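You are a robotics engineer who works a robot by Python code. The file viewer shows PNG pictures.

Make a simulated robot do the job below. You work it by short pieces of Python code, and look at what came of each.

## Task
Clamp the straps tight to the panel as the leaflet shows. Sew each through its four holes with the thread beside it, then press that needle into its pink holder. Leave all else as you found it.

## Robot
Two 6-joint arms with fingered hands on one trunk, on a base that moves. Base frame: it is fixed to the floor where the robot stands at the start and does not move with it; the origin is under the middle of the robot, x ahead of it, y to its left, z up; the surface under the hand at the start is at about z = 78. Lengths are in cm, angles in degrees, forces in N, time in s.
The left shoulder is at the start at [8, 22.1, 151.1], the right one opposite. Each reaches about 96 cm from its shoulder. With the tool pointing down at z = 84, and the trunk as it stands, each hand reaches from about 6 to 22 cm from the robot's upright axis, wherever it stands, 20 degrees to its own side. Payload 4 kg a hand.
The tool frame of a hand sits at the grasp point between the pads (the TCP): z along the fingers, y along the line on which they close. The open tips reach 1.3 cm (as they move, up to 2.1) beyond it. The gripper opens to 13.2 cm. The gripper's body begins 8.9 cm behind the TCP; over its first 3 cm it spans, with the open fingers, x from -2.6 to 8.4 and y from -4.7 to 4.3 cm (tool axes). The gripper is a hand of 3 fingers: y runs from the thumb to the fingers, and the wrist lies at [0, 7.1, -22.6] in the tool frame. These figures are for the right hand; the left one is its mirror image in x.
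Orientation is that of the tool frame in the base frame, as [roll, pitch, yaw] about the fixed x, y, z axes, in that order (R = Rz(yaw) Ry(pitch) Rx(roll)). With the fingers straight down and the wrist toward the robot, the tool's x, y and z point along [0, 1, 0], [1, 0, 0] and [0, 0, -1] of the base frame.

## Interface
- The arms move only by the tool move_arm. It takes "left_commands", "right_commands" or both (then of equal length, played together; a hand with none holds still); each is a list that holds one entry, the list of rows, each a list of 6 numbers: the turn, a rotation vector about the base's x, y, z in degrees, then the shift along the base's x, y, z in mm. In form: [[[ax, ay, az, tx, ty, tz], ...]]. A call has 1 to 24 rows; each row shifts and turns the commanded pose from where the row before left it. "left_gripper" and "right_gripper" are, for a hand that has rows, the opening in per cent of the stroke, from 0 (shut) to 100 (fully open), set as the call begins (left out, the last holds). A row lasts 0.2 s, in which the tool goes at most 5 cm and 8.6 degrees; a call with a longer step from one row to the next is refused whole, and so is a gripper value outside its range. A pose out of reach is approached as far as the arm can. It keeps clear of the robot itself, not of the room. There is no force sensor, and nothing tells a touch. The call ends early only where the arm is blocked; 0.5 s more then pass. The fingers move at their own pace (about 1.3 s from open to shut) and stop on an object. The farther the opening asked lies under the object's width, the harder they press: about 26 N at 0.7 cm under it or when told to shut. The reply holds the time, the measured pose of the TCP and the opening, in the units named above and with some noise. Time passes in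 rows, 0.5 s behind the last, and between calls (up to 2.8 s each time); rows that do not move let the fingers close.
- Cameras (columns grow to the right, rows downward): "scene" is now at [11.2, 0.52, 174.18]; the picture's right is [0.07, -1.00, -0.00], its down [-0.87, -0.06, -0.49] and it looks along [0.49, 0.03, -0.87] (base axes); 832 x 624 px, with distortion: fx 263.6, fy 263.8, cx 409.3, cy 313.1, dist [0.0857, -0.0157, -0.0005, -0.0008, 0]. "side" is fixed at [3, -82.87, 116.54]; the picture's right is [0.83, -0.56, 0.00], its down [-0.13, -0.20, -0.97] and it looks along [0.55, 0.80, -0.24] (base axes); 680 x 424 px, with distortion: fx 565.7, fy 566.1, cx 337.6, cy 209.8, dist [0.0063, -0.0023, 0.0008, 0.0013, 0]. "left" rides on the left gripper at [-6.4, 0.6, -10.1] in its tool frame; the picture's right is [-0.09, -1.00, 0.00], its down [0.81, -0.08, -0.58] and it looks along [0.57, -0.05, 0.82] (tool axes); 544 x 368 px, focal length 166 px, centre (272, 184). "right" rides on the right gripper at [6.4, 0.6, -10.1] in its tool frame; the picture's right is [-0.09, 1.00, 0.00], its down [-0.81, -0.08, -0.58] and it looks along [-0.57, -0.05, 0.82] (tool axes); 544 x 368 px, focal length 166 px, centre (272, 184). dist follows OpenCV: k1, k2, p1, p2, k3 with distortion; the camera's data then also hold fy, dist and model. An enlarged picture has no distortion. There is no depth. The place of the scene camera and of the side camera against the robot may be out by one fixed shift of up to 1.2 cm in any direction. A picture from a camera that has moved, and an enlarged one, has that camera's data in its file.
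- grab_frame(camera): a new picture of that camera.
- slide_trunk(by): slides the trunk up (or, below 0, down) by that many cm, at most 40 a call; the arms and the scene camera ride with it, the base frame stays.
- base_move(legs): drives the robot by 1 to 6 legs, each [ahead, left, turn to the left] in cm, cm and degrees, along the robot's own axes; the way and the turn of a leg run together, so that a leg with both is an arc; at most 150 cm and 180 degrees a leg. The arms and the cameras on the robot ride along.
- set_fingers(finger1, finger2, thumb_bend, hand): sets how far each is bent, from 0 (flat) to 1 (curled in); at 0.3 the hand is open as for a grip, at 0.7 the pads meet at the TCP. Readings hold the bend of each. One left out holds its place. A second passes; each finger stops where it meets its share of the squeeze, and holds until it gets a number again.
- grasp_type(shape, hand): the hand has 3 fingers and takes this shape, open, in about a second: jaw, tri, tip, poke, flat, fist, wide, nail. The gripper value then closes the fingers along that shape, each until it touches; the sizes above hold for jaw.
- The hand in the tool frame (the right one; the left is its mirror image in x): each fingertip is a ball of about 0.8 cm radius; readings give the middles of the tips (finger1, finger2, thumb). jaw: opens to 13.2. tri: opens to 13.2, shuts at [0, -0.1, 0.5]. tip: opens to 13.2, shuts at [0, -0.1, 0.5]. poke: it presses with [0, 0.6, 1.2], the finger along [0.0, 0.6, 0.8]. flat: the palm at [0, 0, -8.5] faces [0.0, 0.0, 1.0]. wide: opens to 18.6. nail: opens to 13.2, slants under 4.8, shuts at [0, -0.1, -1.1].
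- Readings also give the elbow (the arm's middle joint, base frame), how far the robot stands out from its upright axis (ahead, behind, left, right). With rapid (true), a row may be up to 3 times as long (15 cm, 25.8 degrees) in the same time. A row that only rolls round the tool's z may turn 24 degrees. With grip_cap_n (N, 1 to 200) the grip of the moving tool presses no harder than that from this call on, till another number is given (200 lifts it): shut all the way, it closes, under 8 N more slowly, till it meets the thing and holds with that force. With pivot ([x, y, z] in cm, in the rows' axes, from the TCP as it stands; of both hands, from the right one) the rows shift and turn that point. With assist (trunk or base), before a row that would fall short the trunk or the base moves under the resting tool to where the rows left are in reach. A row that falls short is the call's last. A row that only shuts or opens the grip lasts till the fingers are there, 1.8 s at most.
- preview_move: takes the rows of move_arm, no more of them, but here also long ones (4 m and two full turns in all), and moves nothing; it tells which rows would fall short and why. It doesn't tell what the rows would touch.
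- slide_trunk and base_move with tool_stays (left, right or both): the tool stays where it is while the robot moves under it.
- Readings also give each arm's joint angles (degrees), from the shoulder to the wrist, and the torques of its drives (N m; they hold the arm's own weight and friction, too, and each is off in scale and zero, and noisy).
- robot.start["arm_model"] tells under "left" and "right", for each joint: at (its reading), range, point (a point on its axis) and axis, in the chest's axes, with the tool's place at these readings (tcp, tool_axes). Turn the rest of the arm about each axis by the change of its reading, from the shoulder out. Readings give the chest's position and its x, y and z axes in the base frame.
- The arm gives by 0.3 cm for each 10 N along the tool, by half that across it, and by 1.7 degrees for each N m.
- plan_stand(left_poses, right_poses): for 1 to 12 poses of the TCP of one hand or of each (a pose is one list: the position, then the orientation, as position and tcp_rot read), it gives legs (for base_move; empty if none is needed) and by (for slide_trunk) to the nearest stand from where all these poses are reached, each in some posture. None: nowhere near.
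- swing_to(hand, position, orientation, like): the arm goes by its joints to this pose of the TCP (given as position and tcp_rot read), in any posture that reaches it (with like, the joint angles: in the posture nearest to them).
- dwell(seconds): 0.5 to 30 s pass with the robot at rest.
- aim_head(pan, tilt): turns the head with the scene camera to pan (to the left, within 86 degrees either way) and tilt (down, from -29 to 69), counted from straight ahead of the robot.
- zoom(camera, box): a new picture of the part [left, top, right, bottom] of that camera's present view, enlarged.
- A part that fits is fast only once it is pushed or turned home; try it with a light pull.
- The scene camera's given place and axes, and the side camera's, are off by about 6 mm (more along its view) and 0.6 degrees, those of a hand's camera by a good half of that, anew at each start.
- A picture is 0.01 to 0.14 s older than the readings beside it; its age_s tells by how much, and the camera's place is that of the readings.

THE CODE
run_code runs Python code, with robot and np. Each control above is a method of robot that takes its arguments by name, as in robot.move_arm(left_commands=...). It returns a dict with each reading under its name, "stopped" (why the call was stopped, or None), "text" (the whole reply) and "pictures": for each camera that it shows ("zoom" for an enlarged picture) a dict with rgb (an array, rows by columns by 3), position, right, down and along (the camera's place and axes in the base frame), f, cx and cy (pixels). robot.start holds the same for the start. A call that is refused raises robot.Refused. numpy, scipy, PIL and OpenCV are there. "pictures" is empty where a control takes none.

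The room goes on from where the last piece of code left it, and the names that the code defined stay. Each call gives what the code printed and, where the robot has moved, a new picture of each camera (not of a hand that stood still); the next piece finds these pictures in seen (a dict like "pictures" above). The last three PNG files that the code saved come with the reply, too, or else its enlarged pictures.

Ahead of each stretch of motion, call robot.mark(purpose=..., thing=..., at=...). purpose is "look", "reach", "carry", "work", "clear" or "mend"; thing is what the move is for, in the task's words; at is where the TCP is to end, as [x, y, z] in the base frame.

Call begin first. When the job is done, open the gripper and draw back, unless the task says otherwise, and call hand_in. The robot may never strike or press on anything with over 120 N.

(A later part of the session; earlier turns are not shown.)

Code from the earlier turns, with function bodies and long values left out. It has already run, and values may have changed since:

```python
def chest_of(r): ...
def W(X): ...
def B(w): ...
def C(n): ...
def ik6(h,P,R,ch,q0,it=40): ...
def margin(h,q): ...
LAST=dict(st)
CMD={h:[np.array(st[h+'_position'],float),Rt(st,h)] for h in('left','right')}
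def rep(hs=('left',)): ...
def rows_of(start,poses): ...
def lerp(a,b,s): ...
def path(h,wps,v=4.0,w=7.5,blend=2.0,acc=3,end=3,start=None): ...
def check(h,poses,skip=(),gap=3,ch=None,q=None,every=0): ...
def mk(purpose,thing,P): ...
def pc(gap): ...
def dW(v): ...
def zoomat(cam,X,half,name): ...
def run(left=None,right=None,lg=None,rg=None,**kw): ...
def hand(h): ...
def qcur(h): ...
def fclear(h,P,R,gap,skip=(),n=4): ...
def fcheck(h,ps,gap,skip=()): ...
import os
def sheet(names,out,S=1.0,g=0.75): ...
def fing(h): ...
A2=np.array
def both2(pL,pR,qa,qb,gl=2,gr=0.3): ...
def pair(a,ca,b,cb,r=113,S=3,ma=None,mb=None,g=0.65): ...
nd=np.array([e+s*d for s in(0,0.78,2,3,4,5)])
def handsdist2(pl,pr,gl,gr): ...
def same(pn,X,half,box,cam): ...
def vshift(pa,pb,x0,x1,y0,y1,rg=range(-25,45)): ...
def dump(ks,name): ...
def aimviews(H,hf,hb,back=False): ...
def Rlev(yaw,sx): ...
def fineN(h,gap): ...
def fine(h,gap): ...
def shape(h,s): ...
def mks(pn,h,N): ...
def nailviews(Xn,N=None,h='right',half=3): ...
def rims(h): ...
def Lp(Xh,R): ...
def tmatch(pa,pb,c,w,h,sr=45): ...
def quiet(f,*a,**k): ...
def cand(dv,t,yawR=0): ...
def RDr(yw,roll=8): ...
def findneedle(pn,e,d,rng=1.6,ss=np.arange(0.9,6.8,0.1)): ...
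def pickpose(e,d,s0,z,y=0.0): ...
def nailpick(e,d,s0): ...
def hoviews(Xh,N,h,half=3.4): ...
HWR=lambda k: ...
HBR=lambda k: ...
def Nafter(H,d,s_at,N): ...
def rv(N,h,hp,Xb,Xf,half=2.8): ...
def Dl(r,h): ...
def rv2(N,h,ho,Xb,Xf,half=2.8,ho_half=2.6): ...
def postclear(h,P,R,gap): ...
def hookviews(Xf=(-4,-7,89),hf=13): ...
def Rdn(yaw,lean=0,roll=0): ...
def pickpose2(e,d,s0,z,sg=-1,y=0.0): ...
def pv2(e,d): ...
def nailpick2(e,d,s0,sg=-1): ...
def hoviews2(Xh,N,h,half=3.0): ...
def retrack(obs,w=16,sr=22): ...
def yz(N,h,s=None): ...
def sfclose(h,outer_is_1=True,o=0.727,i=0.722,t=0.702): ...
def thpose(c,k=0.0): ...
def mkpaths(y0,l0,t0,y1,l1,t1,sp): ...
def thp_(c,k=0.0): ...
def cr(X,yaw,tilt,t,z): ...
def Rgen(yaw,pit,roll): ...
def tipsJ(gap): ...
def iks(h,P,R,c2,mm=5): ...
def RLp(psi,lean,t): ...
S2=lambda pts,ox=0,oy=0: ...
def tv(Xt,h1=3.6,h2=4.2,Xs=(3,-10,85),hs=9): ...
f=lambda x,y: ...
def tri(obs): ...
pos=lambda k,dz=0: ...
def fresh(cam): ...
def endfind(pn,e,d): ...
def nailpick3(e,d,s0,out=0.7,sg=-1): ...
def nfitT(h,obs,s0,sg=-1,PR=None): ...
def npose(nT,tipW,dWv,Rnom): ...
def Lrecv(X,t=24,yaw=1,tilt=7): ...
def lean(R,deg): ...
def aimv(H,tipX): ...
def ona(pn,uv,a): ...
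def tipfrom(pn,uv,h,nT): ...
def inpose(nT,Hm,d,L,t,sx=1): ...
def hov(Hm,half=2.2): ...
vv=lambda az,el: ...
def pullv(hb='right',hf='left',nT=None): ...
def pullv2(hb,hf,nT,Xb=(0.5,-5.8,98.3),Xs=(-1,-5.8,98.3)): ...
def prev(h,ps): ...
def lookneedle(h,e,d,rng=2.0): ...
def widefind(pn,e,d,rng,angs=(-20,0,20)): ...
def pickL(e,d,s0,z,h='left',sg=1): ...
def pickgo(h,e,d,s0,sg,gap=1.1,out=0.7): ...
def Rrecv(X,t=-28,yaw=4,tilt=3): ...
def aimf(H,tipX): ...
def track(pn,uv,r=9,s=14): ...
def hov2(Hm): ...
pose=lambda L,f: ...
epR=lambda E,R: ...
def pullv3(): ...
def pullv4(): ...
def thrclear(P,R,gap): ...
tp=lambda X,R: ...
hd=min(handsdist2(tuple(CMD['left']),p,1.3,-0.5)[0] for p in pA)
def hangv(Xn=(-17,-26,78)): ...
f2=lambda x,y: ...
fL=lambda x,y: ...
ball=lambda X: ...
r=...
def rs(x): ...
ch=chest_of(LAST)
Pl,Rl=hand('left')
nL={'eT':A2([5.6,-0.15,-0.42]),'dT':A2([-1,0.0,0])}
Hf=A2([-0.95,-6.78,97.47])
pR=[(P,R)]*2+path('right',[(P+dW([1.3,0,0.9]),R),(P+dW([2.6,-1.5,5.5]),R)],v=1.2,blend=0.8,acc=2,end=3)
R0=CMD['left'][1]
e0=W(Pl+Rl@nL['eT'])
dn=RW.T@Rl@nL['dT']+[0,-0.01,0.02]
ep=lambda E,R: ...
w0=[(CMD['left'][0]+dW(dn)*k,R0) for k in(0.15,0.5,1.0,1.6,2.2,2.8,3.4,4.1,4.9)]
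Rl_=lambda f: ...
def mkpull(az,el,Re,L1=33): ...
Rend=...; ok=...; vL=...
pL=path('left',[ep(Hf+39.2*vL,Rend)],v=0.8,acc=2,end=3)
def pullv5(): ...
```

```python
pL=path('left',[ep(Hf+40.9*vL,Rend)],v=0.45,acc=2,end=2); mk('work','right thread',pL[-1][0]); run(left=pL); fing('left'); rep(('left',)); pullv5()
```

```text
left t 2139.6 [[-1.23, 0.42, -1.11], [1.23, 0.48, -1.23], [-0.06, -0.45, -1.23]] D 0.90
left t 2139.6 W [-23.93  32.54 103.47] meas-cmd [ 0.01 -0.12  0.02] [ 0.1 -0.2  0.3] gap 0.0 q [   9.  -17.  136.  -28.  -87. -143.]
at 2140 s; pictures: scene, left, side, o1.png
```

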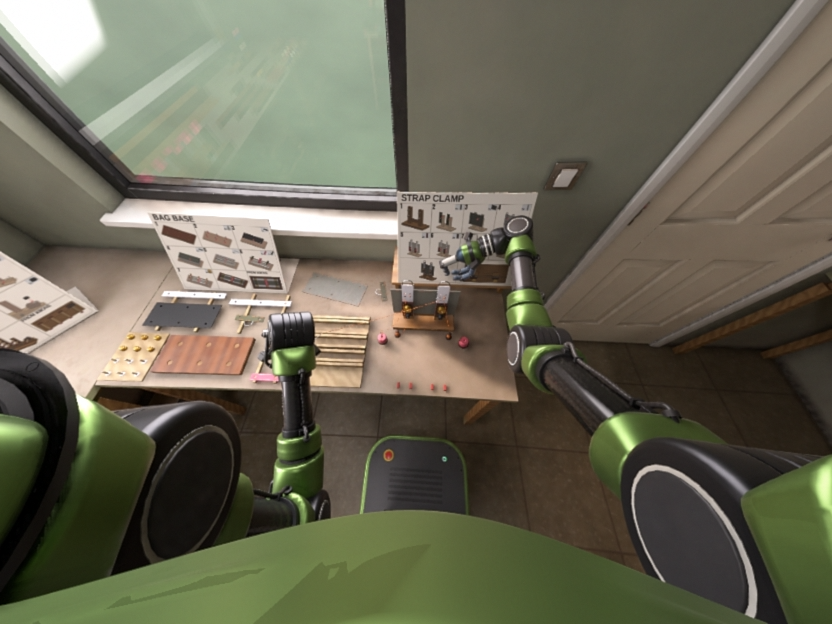

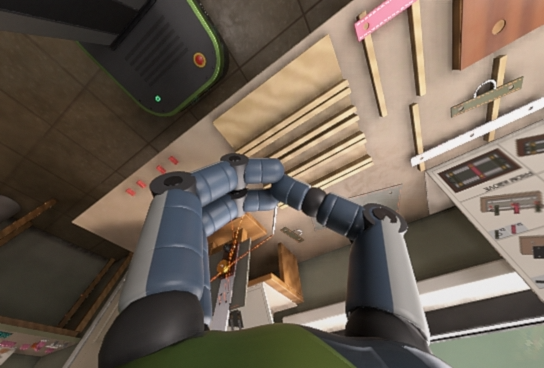

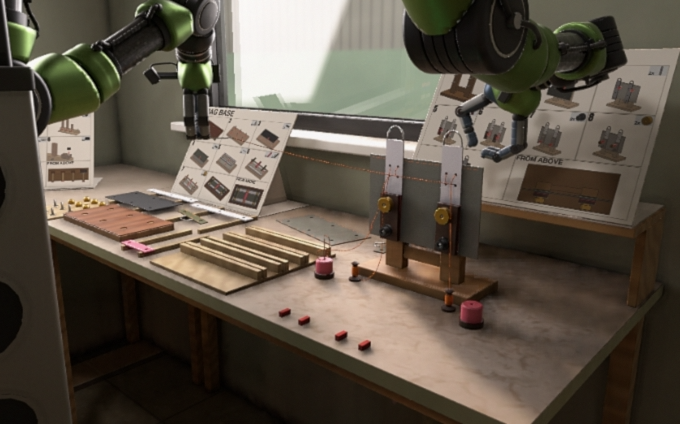

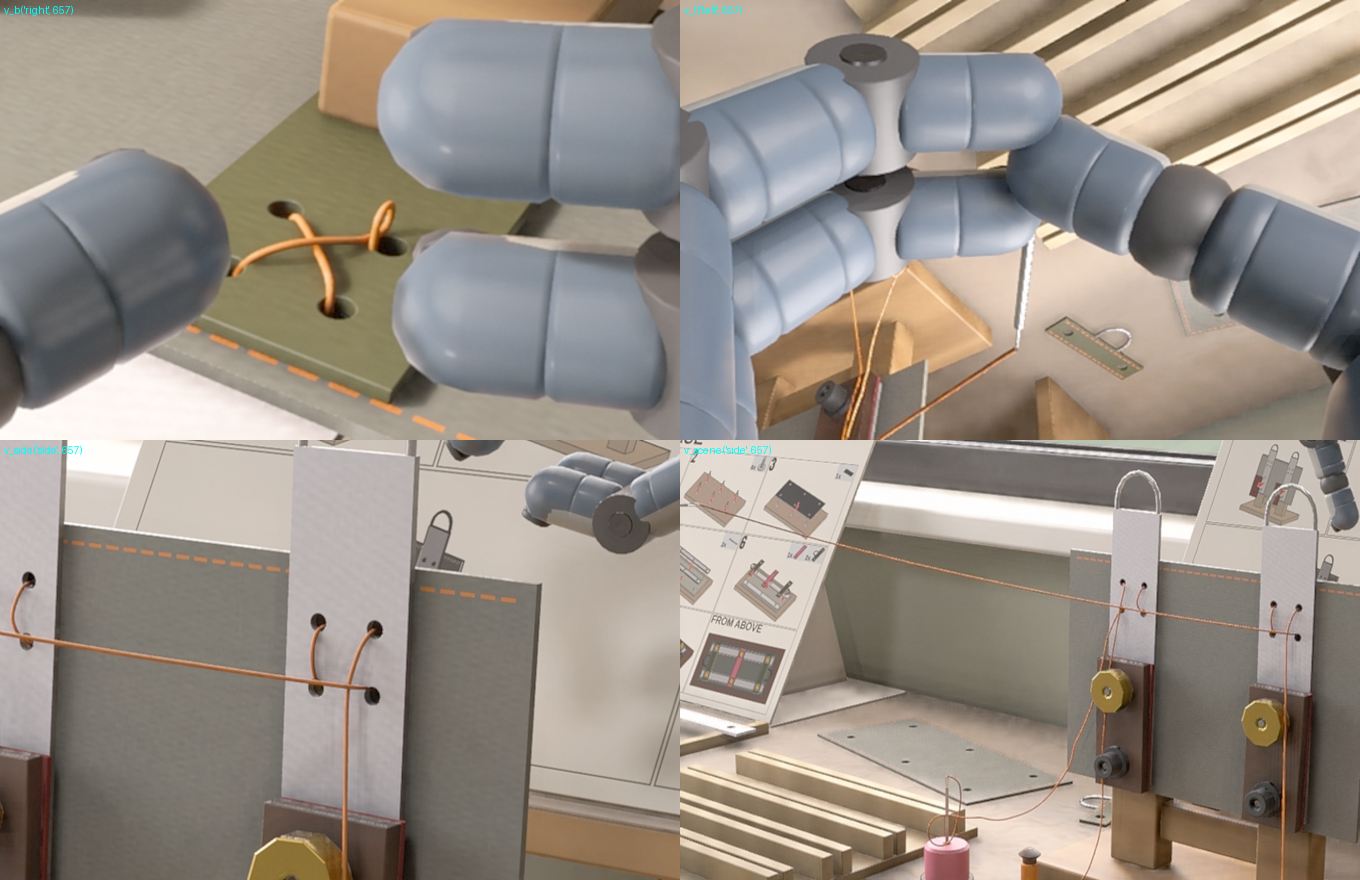

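```python
Rend2=Rdn(-53,8,2); Rn_=[lerp((Pl,Rend),(Pl,Rend2),f)[1] for f in(0.15,0.4,0.7,0.92,1.0)]
pL=[ep(Hf+l_*vL,r) for l_,r in zip((40.8,40.7,40.7,40.8,40.9),Rn_)]+[ep(Hf+l_*vL,Rend2) for l_ in(41.15,41.4)]; check('left',pL,gap=0); ok,t=prev('left',pL+[ep(Hf+43*vL,Rend2)]); assert ok,t
mk('work','right thread',pL[-1][0]); run(left=pL); fing('left'); rep(('left',)); pullv5(); P_,R_=hand('left'); print(np.linalg.norm(W(P_+R_@nL['eT'])-Hf))
```

```text
left 7 rows; ikerr 0.0 joint margin (np.float64(10.5), 6, array([  10.,  -14.,  135.,  -24.,  -85., -161.])) max step 5 end q [  10.  -14.  135.  -24.  -85. -161.] 
   clear [(21.6, 'rack', 'tip', 0), (24.2, 'table', 'tip', 0), (27.7, 'holdL', 'tip', 0), (28.3, 'sL', 'box', 4)]
left t 2141.6 [[-1.23, 0.42, -1.11], [1.23, 0.48, -1.23], [-0.06, -0.45, -1.23]] D 0.90
left t 2141.6 W [-23.23  34.01 104.3 ] meas-cmd [-0.05 -0.12 -0.01] [-0.2 -0.2  0. ] gap 0.0 q [  10.  -14.  136.  -24.  -85. -161.]
41.44160883430818
at 2142 s; pictures: scene, left, side, o1.png
```

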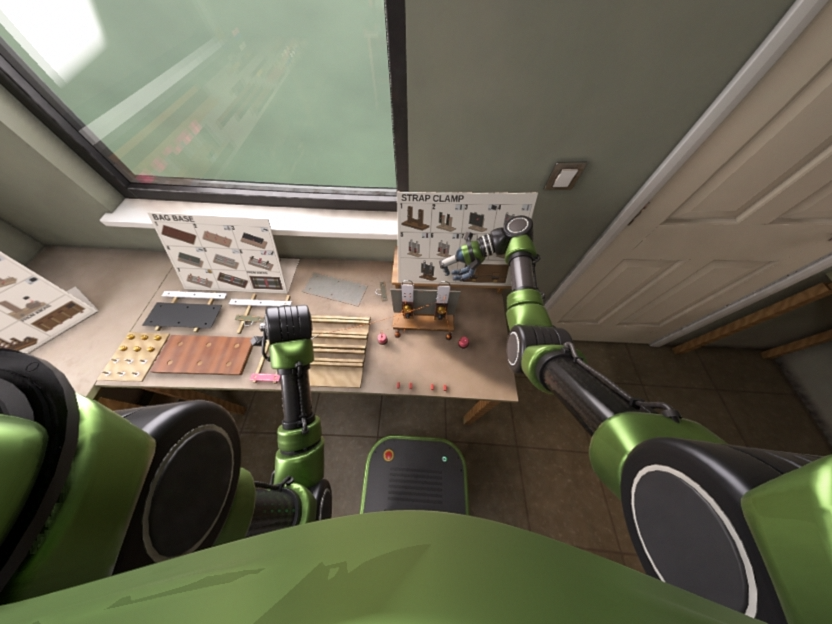

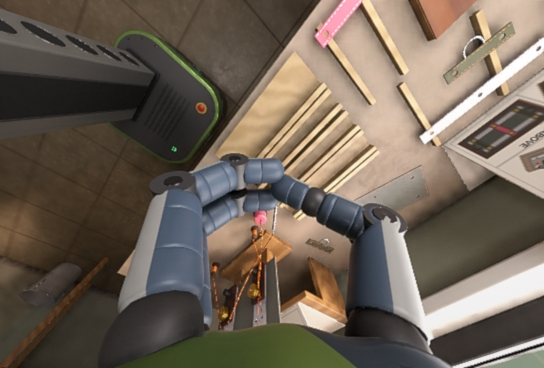

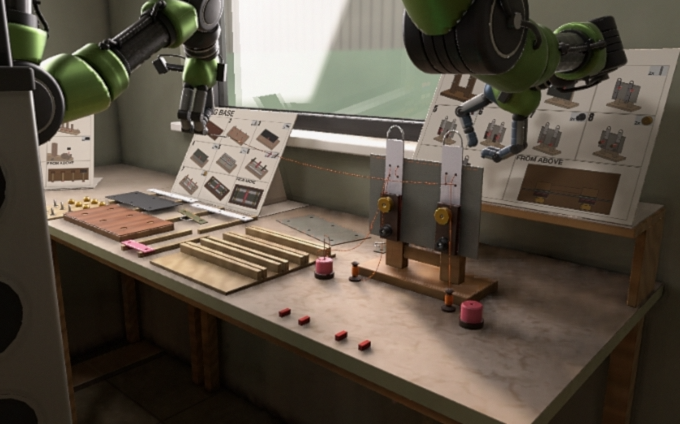

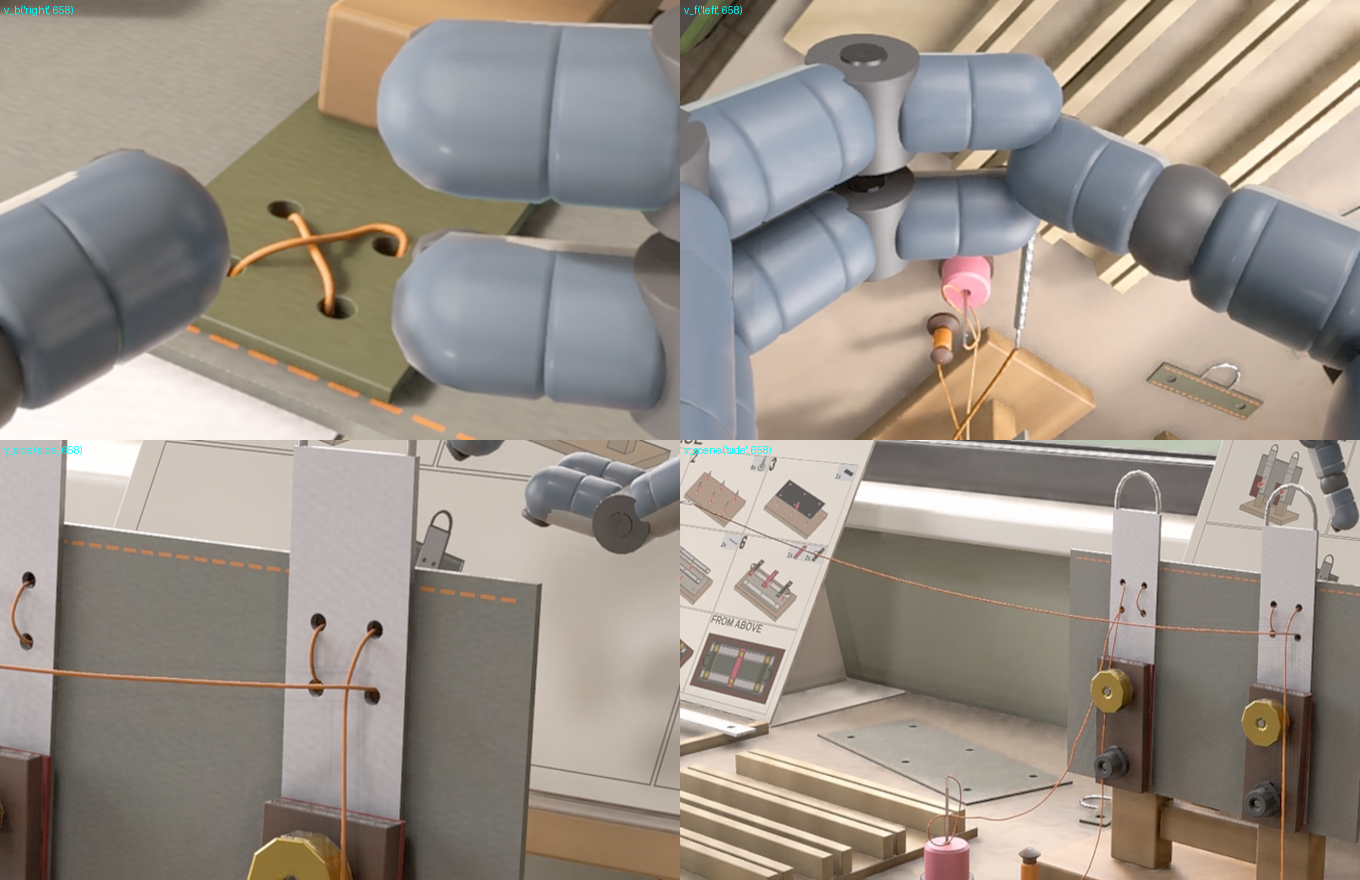

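```python
ch=chest_of(LAST); p0=[ep(Hf+l_*vL,Rend2) for l_ in(41.6,41.9,42.1)]
yS=16; Rs=Rdn(yS,0,-8); xS=A2([np.cos(np.radians(yS)),np.sin(np.radians(yS)),0]); eS=A2([-14.8,-2.5,78.18]); PsW=eS-5.6*xS; PsW[2]=77.6; Ps=B(PsW)+dW([-0.1,0.2,-0.05])
wps=[(B([-21.5,27,106]),Rdn(-42,-4,0)),(B([-20.5,11,103]),Rdn(-18,-14,-10)),(B([-18.5,0,93]),Rdn(6,-10,-15)),(Ps+dW(xS*3)+[0,0,5],Rdn(yS,-2,-10))]
p1=path('left',wps,v=2.6,w=5,blend=5,acc=3,end=1,start=p0[-1]); p1+=path('left',[(Ps+dW(xS*2.8)+[0,0,0.6],Rs),(Ps+dW(xS*0.5)+[0,0,0.42],Rs),(Ps,Rs)],v=1.1,blend=0.8,acc=1,end=3,start=p1[-1])
check('left',p0+p1,gap=0,every=4); fcheck('left',p1[:-2],-0.5); okL=prev('left',p0+p1); print(okL)
P,R=CMD['right']; PwR=(B([-13,-20,91]),Rdn(18,-4,2))
pR=path('right',[(B([4.2,-16,104]),R),(B([-3,-21.5,102]),Rdn(8,-6,14)),PwR],v=1.8,w=5,blend=4,acc=3,end=4); check('right',pR,gap=1.4); fcheck('right',pR,1.4); okR=prev('right',pR); print(okR,len(pR),len(p1))
both2(p1,pR+[pR[-1]]*(len(p1)-len(pR)),qcur('left'),qcur('right'),0,1.4)
Pk=B(eS-2*xS); Pk[2]=77.6; print('R pick',ik6('right',Pk,Rs,ch,A2([-10,10,70,20,-90,50.]))[0].round(),[c for c in fclear('right',Pk,Rs,1.3,n=5)])
```

```text
0 [-23.3  34.3 104.3] [  10.  -14.  135.  -23.  -85. -162.] [(22.2, 'rack', 'tip'), (24.8, 'table', 'tip')]
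   4 [-22.9  32.5 104.9] [   8.  -13.  136.  -24.  -87. -156.] [(22.8, 'rack', 'tip'), (25.4, 'table', 'tip')]
   8 [-21.2  22.8 105.2] [  -7.  -12.  136.  -30.  -97. -127.] [(22.4, 'pan', 'tip'), (23.0, 'sL', 'tip')]
   12 [-20.6  13.1 103.1] [ -22.   -9.  130.  -34. -107.  -97.] [(18.2, 'pan', 'tip'), (18.2, 'sL', 'tip')]
   16 [-19.4   5.   97.5] [ -33.   -4.  115.  -31. -113.  -68.] [(14.3, 'nutL', 'tip'), (15.6, 'redL', 'tip')]
   20 [-18.2  -0.9  89.7] [ -38.    5.   93.  -24. -112.  -46.] [(10.2, 'table', 'tip'), (11.1, 'blk2', 'tip')]
   24 [-17.4  -3.   81.5] [ -38.   14.   67.  -19. -105.  -36.] [(2.1, 'table', 'tip'), (6.3, 'blk2', 'tip')]
   28 [-18.5  -3.3  78.1] [ -39.   17.   57.  -18. -100.  -34.] [(-0.8, 'table', 'tip'), (5.0, 'blk1', 'finger')]
left 32 rows; ikerr 0.0 joint margin (np.float64(1.4), 18, array([ -36.,    0.,  105.,  -28., -114.,  -55.])) max step 9 end q [ -41.   15.   58.  -17. -101.  -32.] 
   clear [(-0.9, 'table', 'tip', 30), (3.3, 'blk2', 'tip', 31), (3.5, 'blk1', 'finger', 31), (7.2, 'blk3', 'tip', 24)]
  fine left [(0.1, 'table', 'thumb', 26), (3.8, 'blk1', 'thumb', 26), (3.9, 'blk2', 'fing', 26), (4.4, 'blk3', 'hub', 26), (6.1, 'blk0', 'thumb', 26)]
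(True, 'every row is in reach\nleft fingertips at the last pose, as now bent (base frame): [[51.0, -19.3, 78.7], [53.1, -18.1, 78.8], [51.6, -17.9, 78.7]]')
right 20 rows; ikerr 0.0 joint margin (np.float64(2.0), 12, array([  12.,   16.,   88.,   52., -113.,   83.])) max step 5 end q [   8.    5.   92.   42. -110.   73.] 
   clear [(2.9, 'pan', 'tip', 0), (3.2, 'sR', 'finger', 0), (3.3, 'gR', 'tip', 0), (4.4, 'leaflet', 'cam', 2)]
  fine right [(3.4, 'pan', 'fing', 0), (3.4, 'sR', 'thumb', 0), (3.9, 'gR', 'fing', 0), (4.6, 'leaflet', 'hub', 0), (8.1, 'postR', 'fing', 0)]
(True, 'every row is in reach\nright fingertips at the last pose, as now bent (base frame): [[64.5, -32.6, 91.9], [62.5, -33.9, 91.9], [61.9, -30.7, 92.1]]') 20 29
arms (np.float64(3.4), 'wrist', 'finger') [30.2, 30.2, 30.2, 30.2, 30.2, 30.2, 30.2, 29.5, 27.8, 26.0, 24.2, 22.5, 20.9, 19.2, 16.5, 14.0, 11.8, 10.2, 8.8, 6.5, 4.5, 4.1, 3.8, 3.6, 3.5, 3.4, 3.4, 3.4, 3.4] 
 hands [39.9, 39.9, 39.9, 39.7, 39.2, 38.3, 36.3, 33.9, 31.4, 28.8, 26.0, 23.2, 20.3, 17.6, 14.9, 12.4, 10.2, 8.7, 8.0, 6.6, 4.5, 4.1, 3.7, 3.5, 2.9, 2.5, 2.6, 2.5, 2.5]
R pick [-22.   7.  70.  33. -76.  88.] [(-0.3, 'table', 'thumb'), (5.6, 'spoolR', 'hub'), (5.9, 'blk1', 'thumb'), (6.3, 'holdR', 'fing'), (6.8, 'blk2', 'fing')]
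at 2142 s; pictures: scene, side
```

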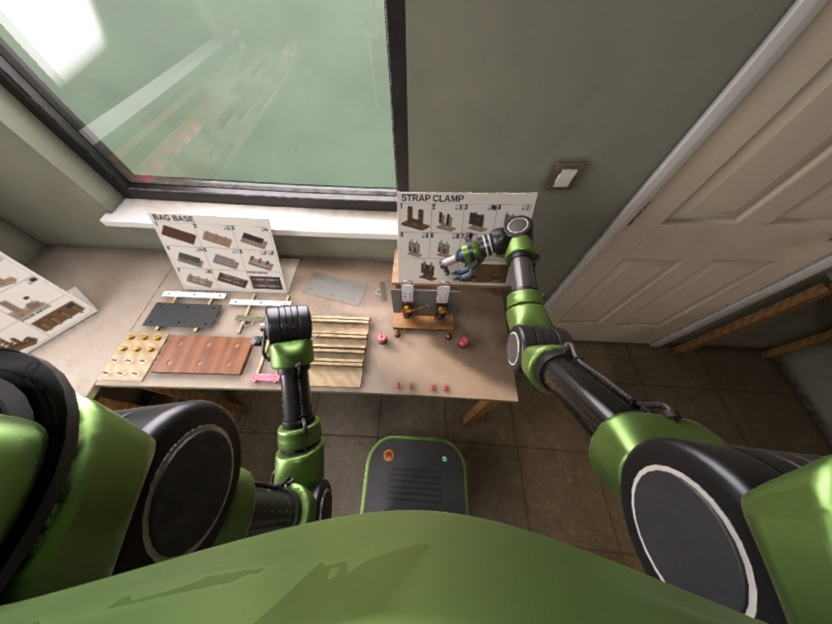

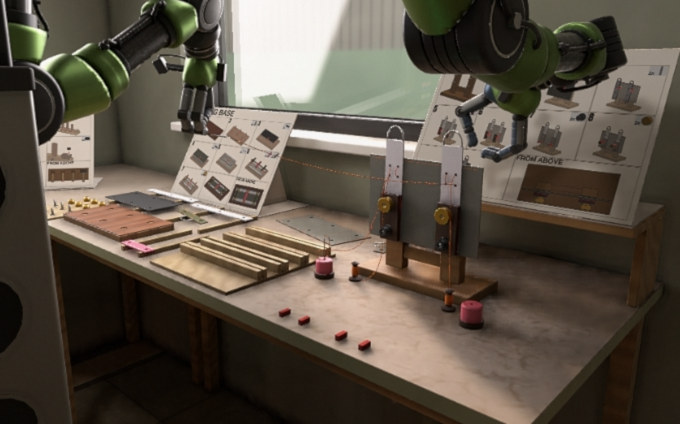

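```python
wps=[(B([-21.5,27,106]),Rdn(-42,-6,0)),(B([-20.5,11,103]),Rdn(-18,-18,-13)),(B([-18.5,0,93]),Rdn(6,-14,-18)),(Ps+dW(xS*3)+[0,0,5],Rdn(yS,-3,-10))]
p1=path('left',wps,v=2.6,w=5,blend=5,acc=3,end=1,start=p0[-1]); p1+=path('left',[(Ps+dW(xS*2.8)+[0,0,0.65],Rs),(Ps+dW(xS*0.5)+[0,0,0.42],Rs),(Ps,Rs)],v=1.1,blend=0.8,acc=1,end=3,start=p1[-1])
check('left',p0+p1,gap=0); assert prev('left',p0+p1)[0]
P,R=CMD['right']; PwR=(B([-13,-23,90]),Rdn(16,-9,4))
pR=path('right',[(B([4.2,-16,104]),R),(B([-3,-23,101]),Rdn(8,-12,16)),PwR],v=1.6,w=5,blend=4,acc=3,end=4); check('right',pR,gap=1.4); assert prev('right',pR)[0]
both2(p1,pR+[pR[-1]]*(len(p1)-len(pR)),qcur('left'),qcur('right'),0,1.4)
mk('work','right thread',p0[-1][0]); run(left=p0); dl,sl=track('v_f',((1018-680)*0.8,325*368/440),r=10,s=14); print(dl,sl); zoomat('right',B([0.3,-6.2,97.8]),2.6,'v_b')
assert np.abs(dl).max()<5 and sl>0.5
mk('carry','right needle',Ps); run(left=p1,right=pR); fing('left'); rep(('left','right'))
Pl,Rl=hand('left'); Xn=Pl+Rl@[2.4,0,-0.4]; zoomat('left',Xn,5,'v_f'); zoomat('right',Xn+dW([3,0,0]),10,'v_side'); zoomat('side',B([-9,-2,86]),13,'v_scene')
nm=['v_b','v_f','v_side','v_scene']; [os.remove(n+'.png') for n in nm]; sheet(nm,'o1.png',g=0.6)
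```

```text
left 32 rows; ikerr 0.0 joint margin (np.float64(5.1), 19, array([ -38.,   -0.,  102.,  -25., -110.,  -47.])) max step 9 end q [ -41.   15.   58.  -17. -101.  -32.] 
   clear [(-0.9, 'table', 'tip', 30), (3.3, 'blk2', 'tip', 31), (3.5, 'blk1', 'finger', 31), (7.2, 'blk3', 'tip', 24)]
right 23 rows; ikerr 0.0 joint margin (np.float64(4.4), 15, array([  16.,   12.,   89.,   54., -111.,   75.])) max step 4 end q [  15.    4.   92.   44. -109.   66.] 
   clear [(2.9, 'pan', 'tip', 0), (3.2, 'sR', 'finger', 0), (3.3, 'gR', 'tip', 0), (4.3, 'leaflet', 'cam', 2)]
arms (np.float64(6.3), 'wrist', 'finger') [30.2, 30.2, 30.2, 30.2, 30.2, 30.2, 30.2, 30.2, 29.4, 27.8, 26.0, 24.2, 22.5, 20.9, 19.4, 18.3, 16.5, 14.9, 13.0, 10.5, 8.2, 7.7, 7.3, 7.1, 6.9, 6.5, 6.5, 6.4, 6.3] 
 hands [39.9, 40.0, 40.0, 39.9, 39.6, 39.0, 37.2, 35.3, 33.1, 31.0, 28.8, 26.5, 24.2, 21.8, 19.3, 17.0, 15.0, 13.4, 12.4, 10.4, 8.1, 7.6, 7.3, 6.7, 6.0, 5.6, 5.5, 5.4, 5.4]
[0. 0.] 0.99
left t 2150.2 [[-1.23, 0.42, -1.11], [1.23, 0.48, -1.23], [0.0, -0.47, -1.41]] D 0.92
left t 2150.2 W [-20.19  -4.04  77.67] meas-cmd [ 0.09 -0.2   0.12] [ 0.2 -0.2  0.3] gap 0.0 q [ -42.   15.   59.  -17. -101.  -31.]
right t 2150.2 W [-13.07 -22.59  90.04] meas-cmd [-0.07  0.41  0.04] [-0.1  0.2  0.3] gap 1.41 q [  14.    3.   93.   44. -109.   66.]
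at 2150 s; pictures: scene, right, left, side, o1.png
```

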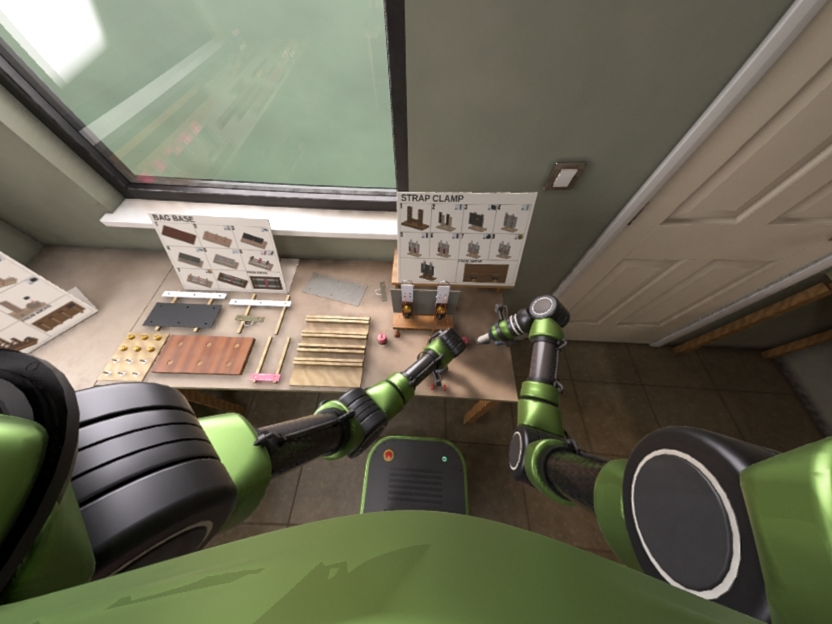

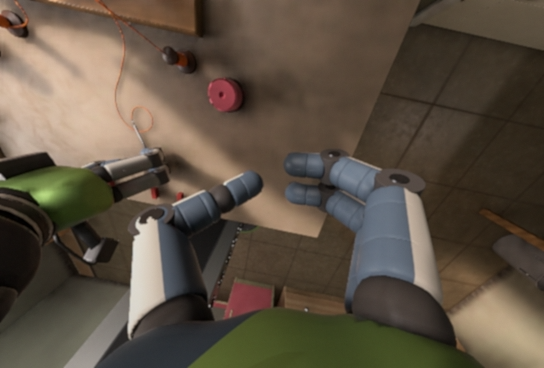

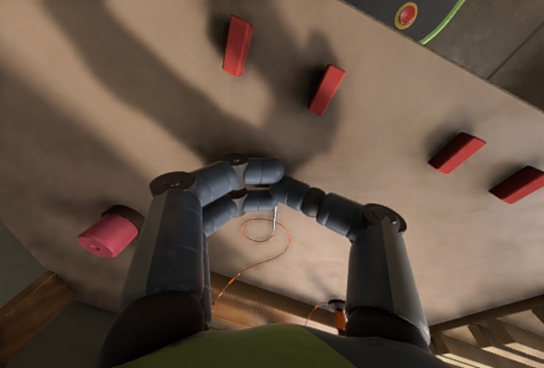

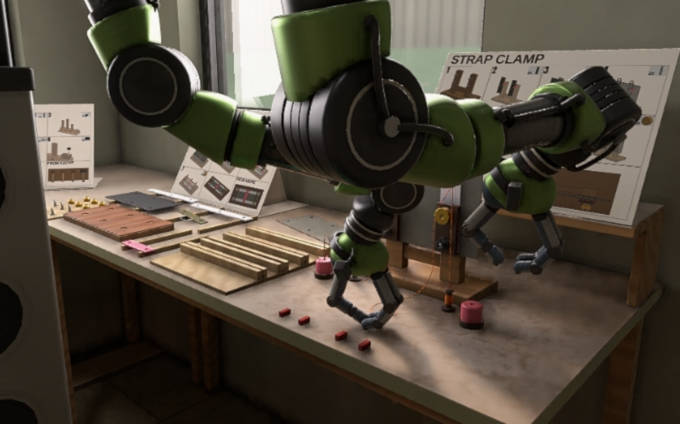

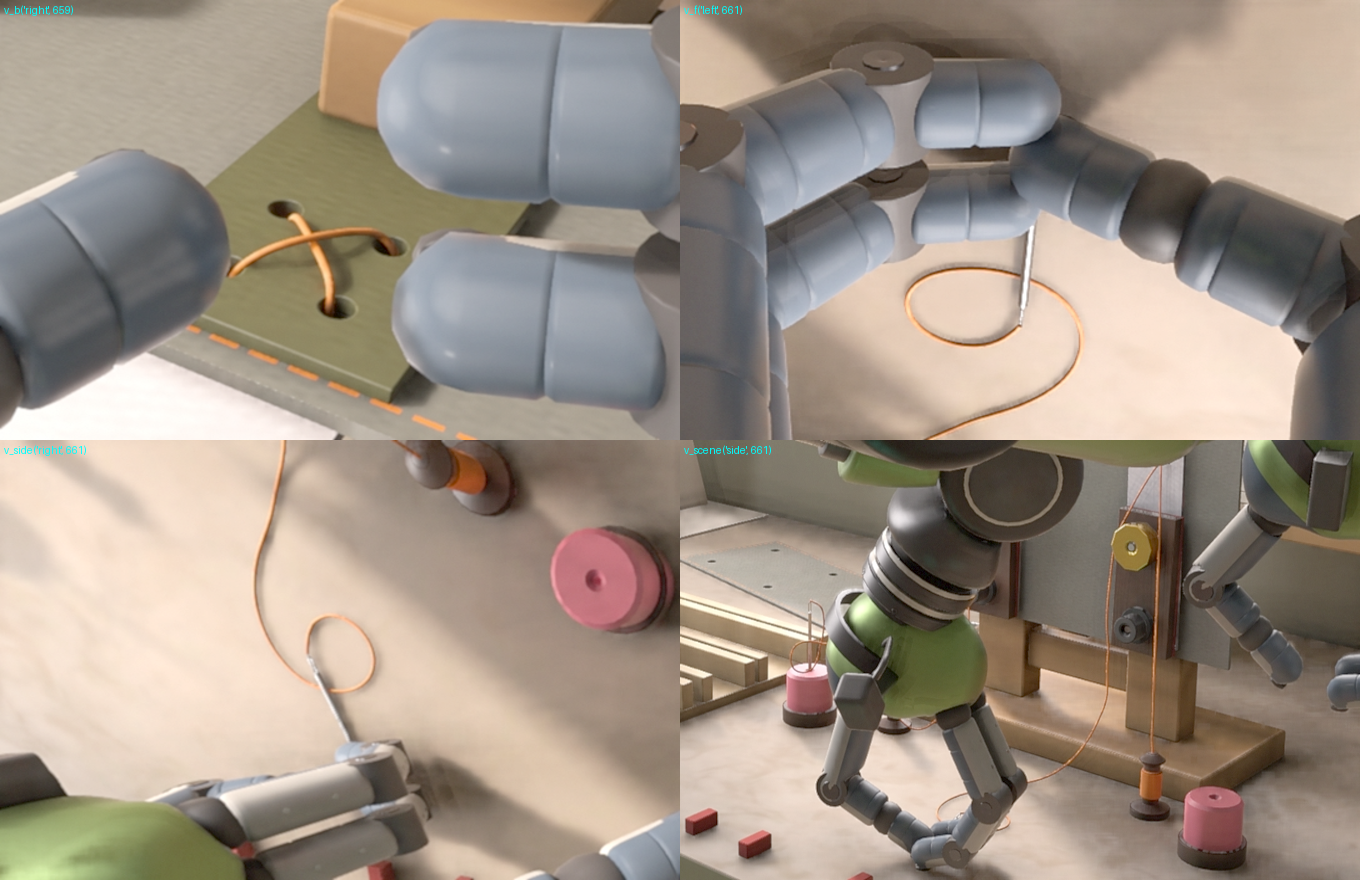

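```python
P,R=CMD['left']; Pn=P+dW([-1.5,-7.0,0])
p1=path('left',[(P+dW([0.2,-0.6,1.8]),R),(P+dW([0.0,-4.0,1.6]),R),(Pn+dW([0.7,0.7,0.5]),R),(Pn,R)],v=1.1,blend=0.8,acc=2,end=3); check('left',p1,gap=0); fcheck('left',p1[1:-2],-0.5); assert prev('left',p1)[0]
Pr,Rr=CMD['right']; pR=path('right',[(Pr+dW([0.5,-5.5,0]),Rr)],v=1.1,acc=2,end=3); pR+=[pR[-1]]*(len(p1)-len(pR)); check('right',pR,gap=1.4); both2(p1,pR,qcur('left'),qcur('right'),0,1.4); assert prev('right',pR)[0]
mk('mend','right needle',Pn); run(left=p1,right=pR); fing('left'); rep(('left','right'))
def setv():
    Pl,Rl=hand('left'); Xn=Pl+Rl@[2.4,0,-0.4]; zoomat('left',Xn,6,'v_f'); zoomat('right',Xn+dW([3,0,0]),10,'v_side'); zoomat('side',B([-11,-6,84]),11,'v_scene')
    nm=['v_f','v_side','v_scene']; [os.remove(n+'.png') for n in nm]; sheet(nm,'o1.png',g=0.6)
setv()
```

```text
left 10 rows; ikerr 0.0 joint margin (np.float64(11.0), 2, array([ -42.,   16.,   60.,  -16., -104.,  -32.])) max step 3 end q [-48.  24.  46. -13. -99. -24.] 
   clear [(-0.9, 'table', 'tip', 8), (1.6, 'blk3', 'finger', 9), (2.2, 'blk2', 'finger', 9)]
  fine left [(0.1, 'table', 'thumb', 6), (2.3, 'blk2', 'thumb', 6), (2.6, 'blk3', 'thumb', 6), (4.1, 'blk1', 'thumb', 0), (6.4, 'holdR', 'hub', 4)]
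right 10 rows; ikerr 0.0 joint margin (np.float64(1.9), 6, array([  22.,    7.,   88.,   42., -113.,   60.])) max step 1 end q [  22.    7.   88.   42. -113.   60.] 
   clear [(8.9, 'holdR', 'tip', 0), (10.4, 'table', 'tip', 0), (12.8, 'pan', 'cam', 0), (13.5, 'leaflet', 'tip', 5)]
arms (np.float64(5.9), 'wrist', 'palm') [6.8, 7.5, 7.6, 7.6, 7.6, 7.4, 6.9, 6.2, 6.0, 5.9] 
 hands [5.9, 6.8, 7.1, 7.0, 7.0, 6.7, 6.2, 5.5, 5.1, 5.0]
left t 2152.6 [[-1.23, 0.42, -1.11], [1.19, 0.52, -1.04], [0.0, -0.47, -1.41]] D 0.94
left t 2152.6 W [-21.65 -11.16  77.66] meas-cmd [ 0.13 -0.31  0.11] [ 0.2 -0.2  0.4] gap 0.0 q [-49.  24.  46. -13. -99. -23.]
right t 2152.6 W [-12.5  -28.04  89.78] meas-cmd [-0.    0.46 -0.22] [-0.1  0.2  0.3] gap 1.41 q [  21.    7.   88.   42. -113.   60.]
at 2153 s; pictures: scene, right, left, side, o1.png
```

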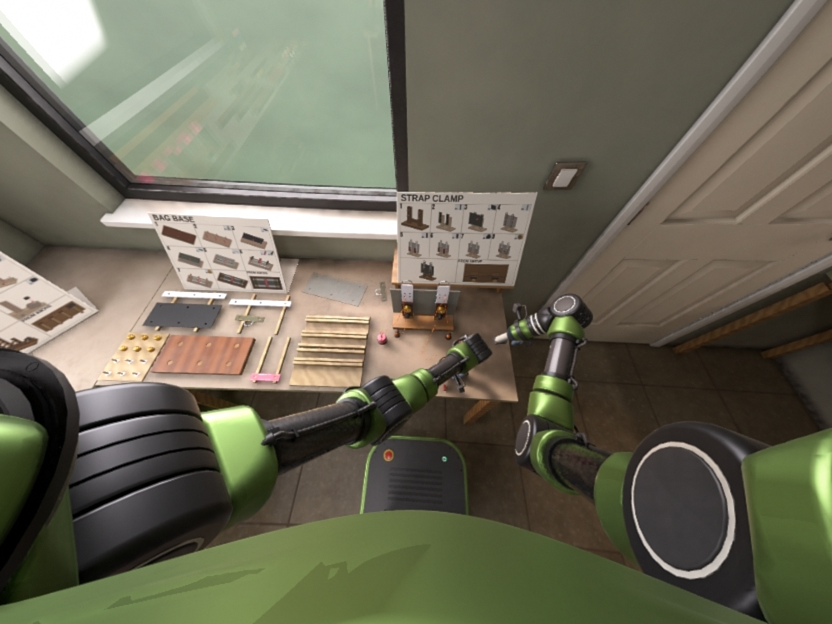

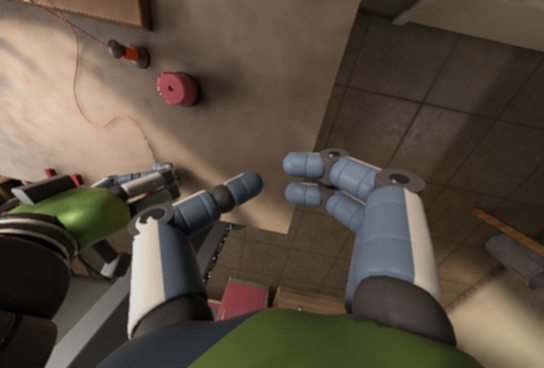

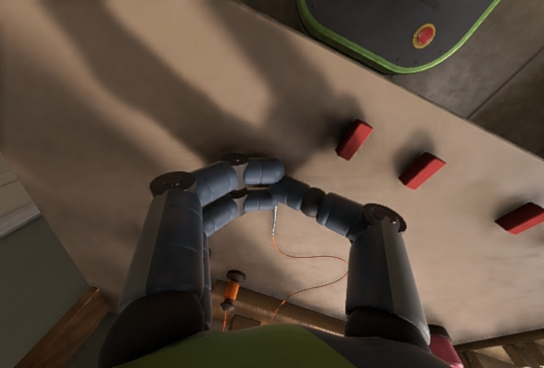

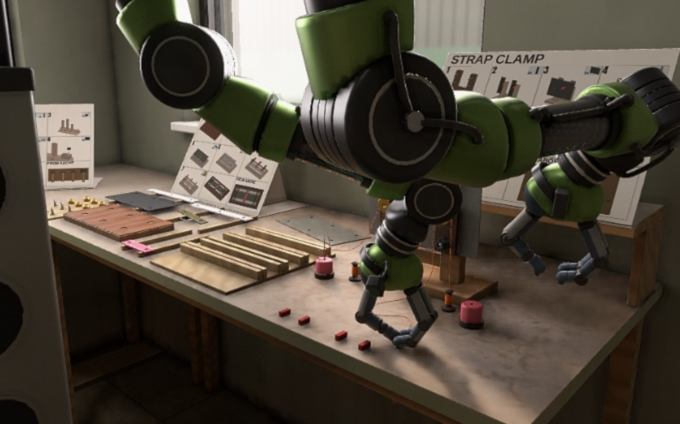

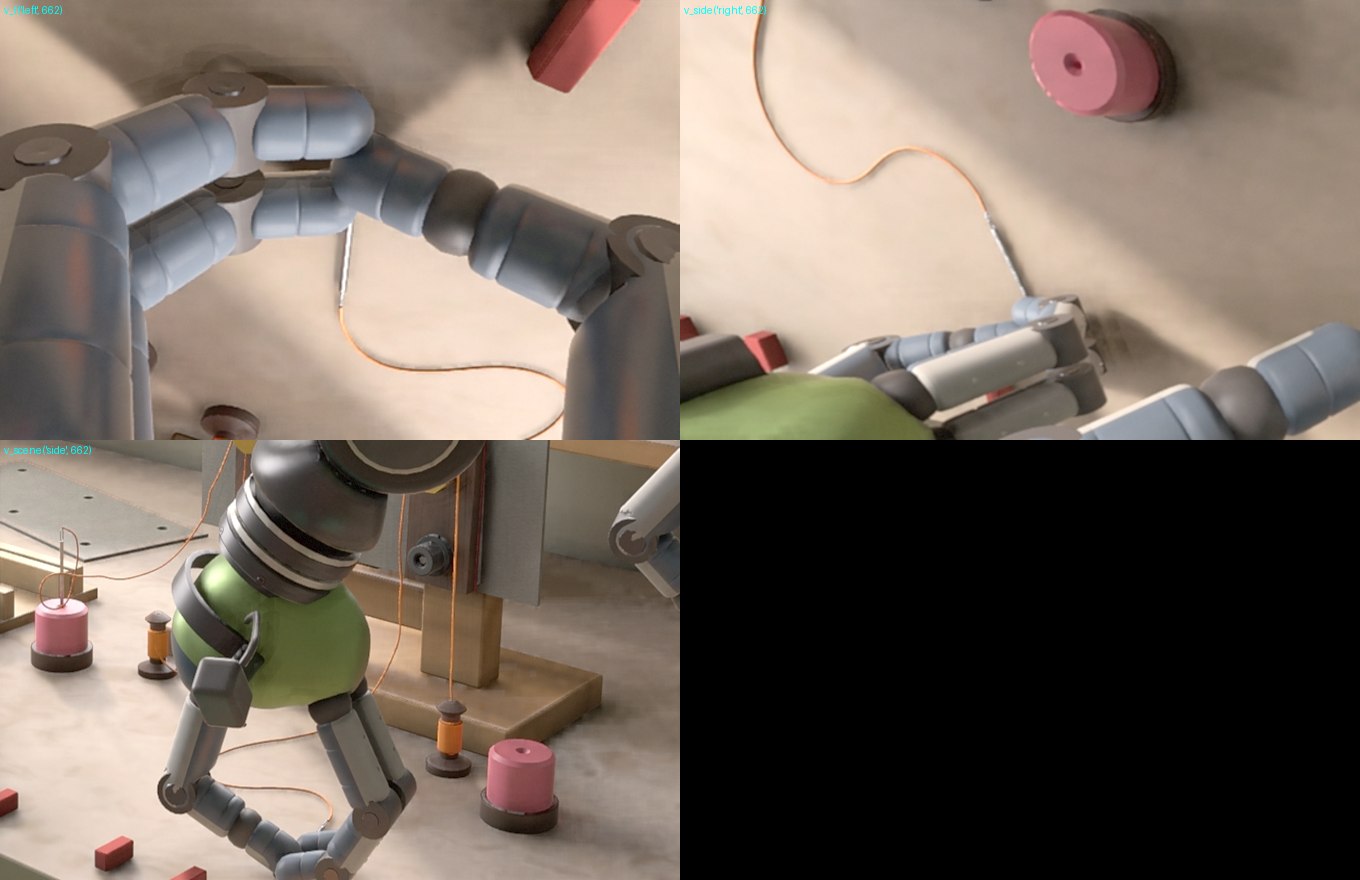

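```python
ch=chest_of(LAST); Pl,Rl=hand('left'); eL=W(Pl+Rl@A2([5.6,-0.15,-0.42])); tL=W(Pl+Rl@A2([-1.6,-0.12,-0.42])); dL_=(tL-eL)*[1,1,0]; dL_/=np.linalg.norm(dL_); eL[2]=78.18; yw=np.degrees(np.arctan2(-dL_[1],-dL_[0])); print(eL,dL_,yw)
P,R=CMD['left']; Lpark=(B([-20,8,94]),Rdn(-60,-4,0))
pL=[(P,R)]*3+path('left',[(P+[0,0,2.5],R),(B([-21.5,-4,86]),Rdn(-4,-6,-10)),Lpark],v=2.0,w=7,blend=2.5,acc=3,end=4); check('left',pL,gap=1.3); fcheck('left',pL[6:],1.3)
Ppk=B(eL+2*dL_); Ppk[2]=81.2; Rpk=Rdn(yw,0,-8); Pr,Rr=CMD['right']
pR=path('right',[(B([-16,-18,87.5]),Rdn(yw,-6,-4)),(Ppk+dW([-0.1,-0.25,0.1]),Rpk)],v=1.9,w=4,blend=3,acc=3,end=4); pR=[(Pr,Rr)]*(len(pL)+1-len(pR))+pR; pL+=[pL[-1]]
check('right',pR,gap=1.5); fcheck('right',pR,1.5); both2(pL,pR,qcur('left'),qcur('right'),1.3,1.5); okL,okR=prev('left',pL),prev('right',pR); print(okL[0],okR[0],len(pL))
hd=min(handsdist2(a_,b_,1.3,1.5)[0] for a_,b_ in zip(pL,pR)); assert okL[0] and okR[0] and hd>3
mk('reach','right needle',Ppk); run(left=pL,right=pR,lg=pc(1.3),rg=pc(1.5)); rep(('left','right'))
Xn=B(eL+3.6*dL_); zoomat('right',Xn,6,'v_right'); zoomat('side',Xn,4.5,'v_side'); os.remove('v_right.png'); os.remove('v_side.png'); r=findneedle('v_right',eL,dL_,rng=2.0); print(r,endfind('v_right',r[0],r[1]))
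nd=[np.array([B(r[0]+s*r[1]) for s in(0,0.78,2,3,4.4,6,7.2)])]; pair('v_right',(272,184),'v_side',(340,212),r=170,S=2,g=0.9,ma=nd,mb=nd)
```

```text
[-16.35  -9.33  78.18] [-0.96 -0.29 -0.  ] 16.617618215468678
left 20 rows; ikerr 0.0 joint margin (np.float64(7.4), 7, array([ -47.,   11.,   75.,  -22., -108.,  -40.])) max step 8 end q [ -32.  -10.  114.  -33.  -81. -118.] 
   clear [(-0.9, 'table', 'tip', 0), (1.5, 'blk3', 'tip', 0), (2.1, 'blk2', 'finger', 0), (9.0, 'blk1', 'tip', 11)]
  fine left [(4.0, 'blk3', 'fing', 0), (4.2, 'table', 'thumb', 0), (4.8, 'blk2', 'thumb', 0), (7.7, 'blk1', 'thumb', 0), (8.6, 'holdR', 'hub', 0)]
right 21 rows; ikerr 0.0 joint margin (np.float64(2.0), 6, array([  22.,    7.,   88.,   42., -113.,   60.])) max step 3 end q [-12.  -1.  85.  32. -88.  83.] 
   clear [(1.8, 'table', 'tip', 20), (4.4, 'holdR', 'tip', 16), (5.6, 'blk3', 'tip', 20), (6.0, 'nutR', 'cam', 18)]
  fine right [(3.3, 'table', 'thumb', 20), (4.4, 'holdR', 'hub', 19), (6.2, 'blk3', 'thumb', 20), (6.6, 'blk2', 'thumb', 20), (6.7, 'nutR', 'cam', 18)]
arms (np.float64(5.9), 'wrist', 'palm') [5.9, 5.9, 5.9, 5.9, 6.0, 7.4, 9.3, 10.6, 11.2, 11.4, 11.3, 10.7, 10.3, 10.2, 10.3, 10.1, 10.2, 9.9, 9.7, 9.4, 9.0] 
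 hands [5.0, 5.0, 5.0, 5.3, 5.9, 7.3, 9.2, 10.6, 11.1, 10.1, 9.4, 8.8, 8.5, 8.6, 8.8, 9.3, 9.7, 9.6, 9.3, 9.1, 8.8]
True False 21
Traceback (most recent call last):
  File "code903", line 7, in <module>
    hd=min(handsdist2(a_,b_,1.3,1.5)[0] for a_,b_ in zip(pL,pR)); assert okL[0] and okR[0] and hd>3
                                                                         ^^^^^^^^^^^^^^^^^^^^^^^^^^
AssertionError
at 2153 s; pictures: scene, side
```

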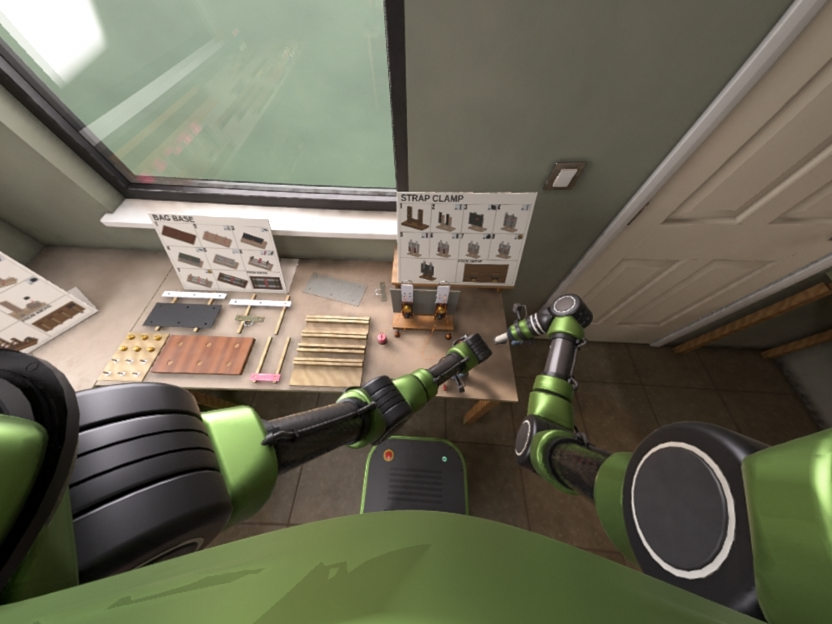

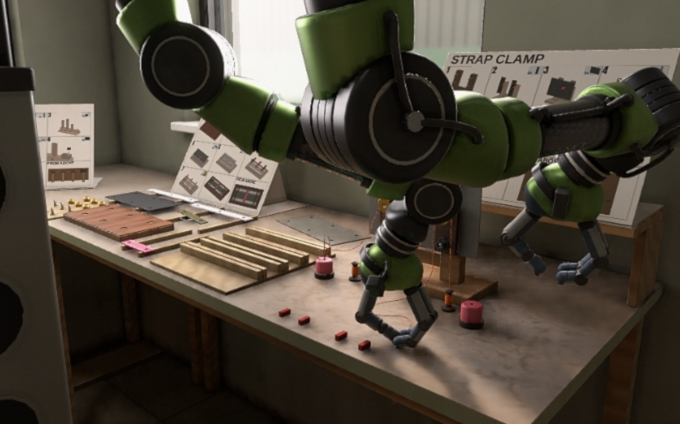

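```python
print(okR[1]); t=robot.preview_move(left_commands=[rows_of(CMD['left'],pL)],right_commands=[rows_of(CMD['right'],pR)])['text']; print(t[:200]); assert 'fall short' not in t
mk('reach','right needle',Ppk); run(left=pL,right=pR,lg=pc(1.3),rg=pc(1.5)); rep(('left','right'))
Xn=B(eL+3.6*dL_); zoomat('right',Xn,6,'v_right'); zoomat('side',Xn,4.5,'v_side'); os.remove('v_right.png'); os.remove('v_side.png'); r=findneedle('v_right',eL,dL_,rng=2.0); print(r,endfind('v_right',r[0],r[1]))
nd=[np.array([B(r[0]+s*r[1]) for s in(0,0.78,2,3,4.4,6,7.2)])]; pair('v_right',(272,184),'v_side',(340,212),r=170,S=2,g=0.9,ma=nd,mb=nd)
```

```text
right hand would fall short: row 12, 13, 14, 15, 16, 17, 18, 19, 20, 21 (row 12: the arm would meet the other arm; short by 0.8 cm and 1.0 degrees; no clear pos
every row is in reach
left fingertips at the last pose, as now bent (base frame): [[48.2, -6.2, 95.0], [49.8, -8.0, 95.1], [49.7, -6.5, 95.4]]
right fingertips at the last pose, as now bent (base fram
left t 2158.6 W [-19.79   7.85  94.06] meas-cmd [ 0.21 -0.15  0.06] [-0.2 -0.2 -0.2] gap 1.3 q [ -32.  -10.  115.  -33.  -82. -118.]
right t 2158.6 W [-18.26  -9.82  81.24] meas-cmd [ 0.11  0.34 -0.06] [-0.1  0.4  0.1] gap 1.48 q [-13.  -1.  85.  32. -88.  84.]
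(array([-15.83, -11.08,  78.18]), array([-0.97, -0.26, -0.  ]), np.float64(1.4), np.float64(1.72)) -1.0
at 2159 s; pictures: scene, right, left, side, o2.png
```

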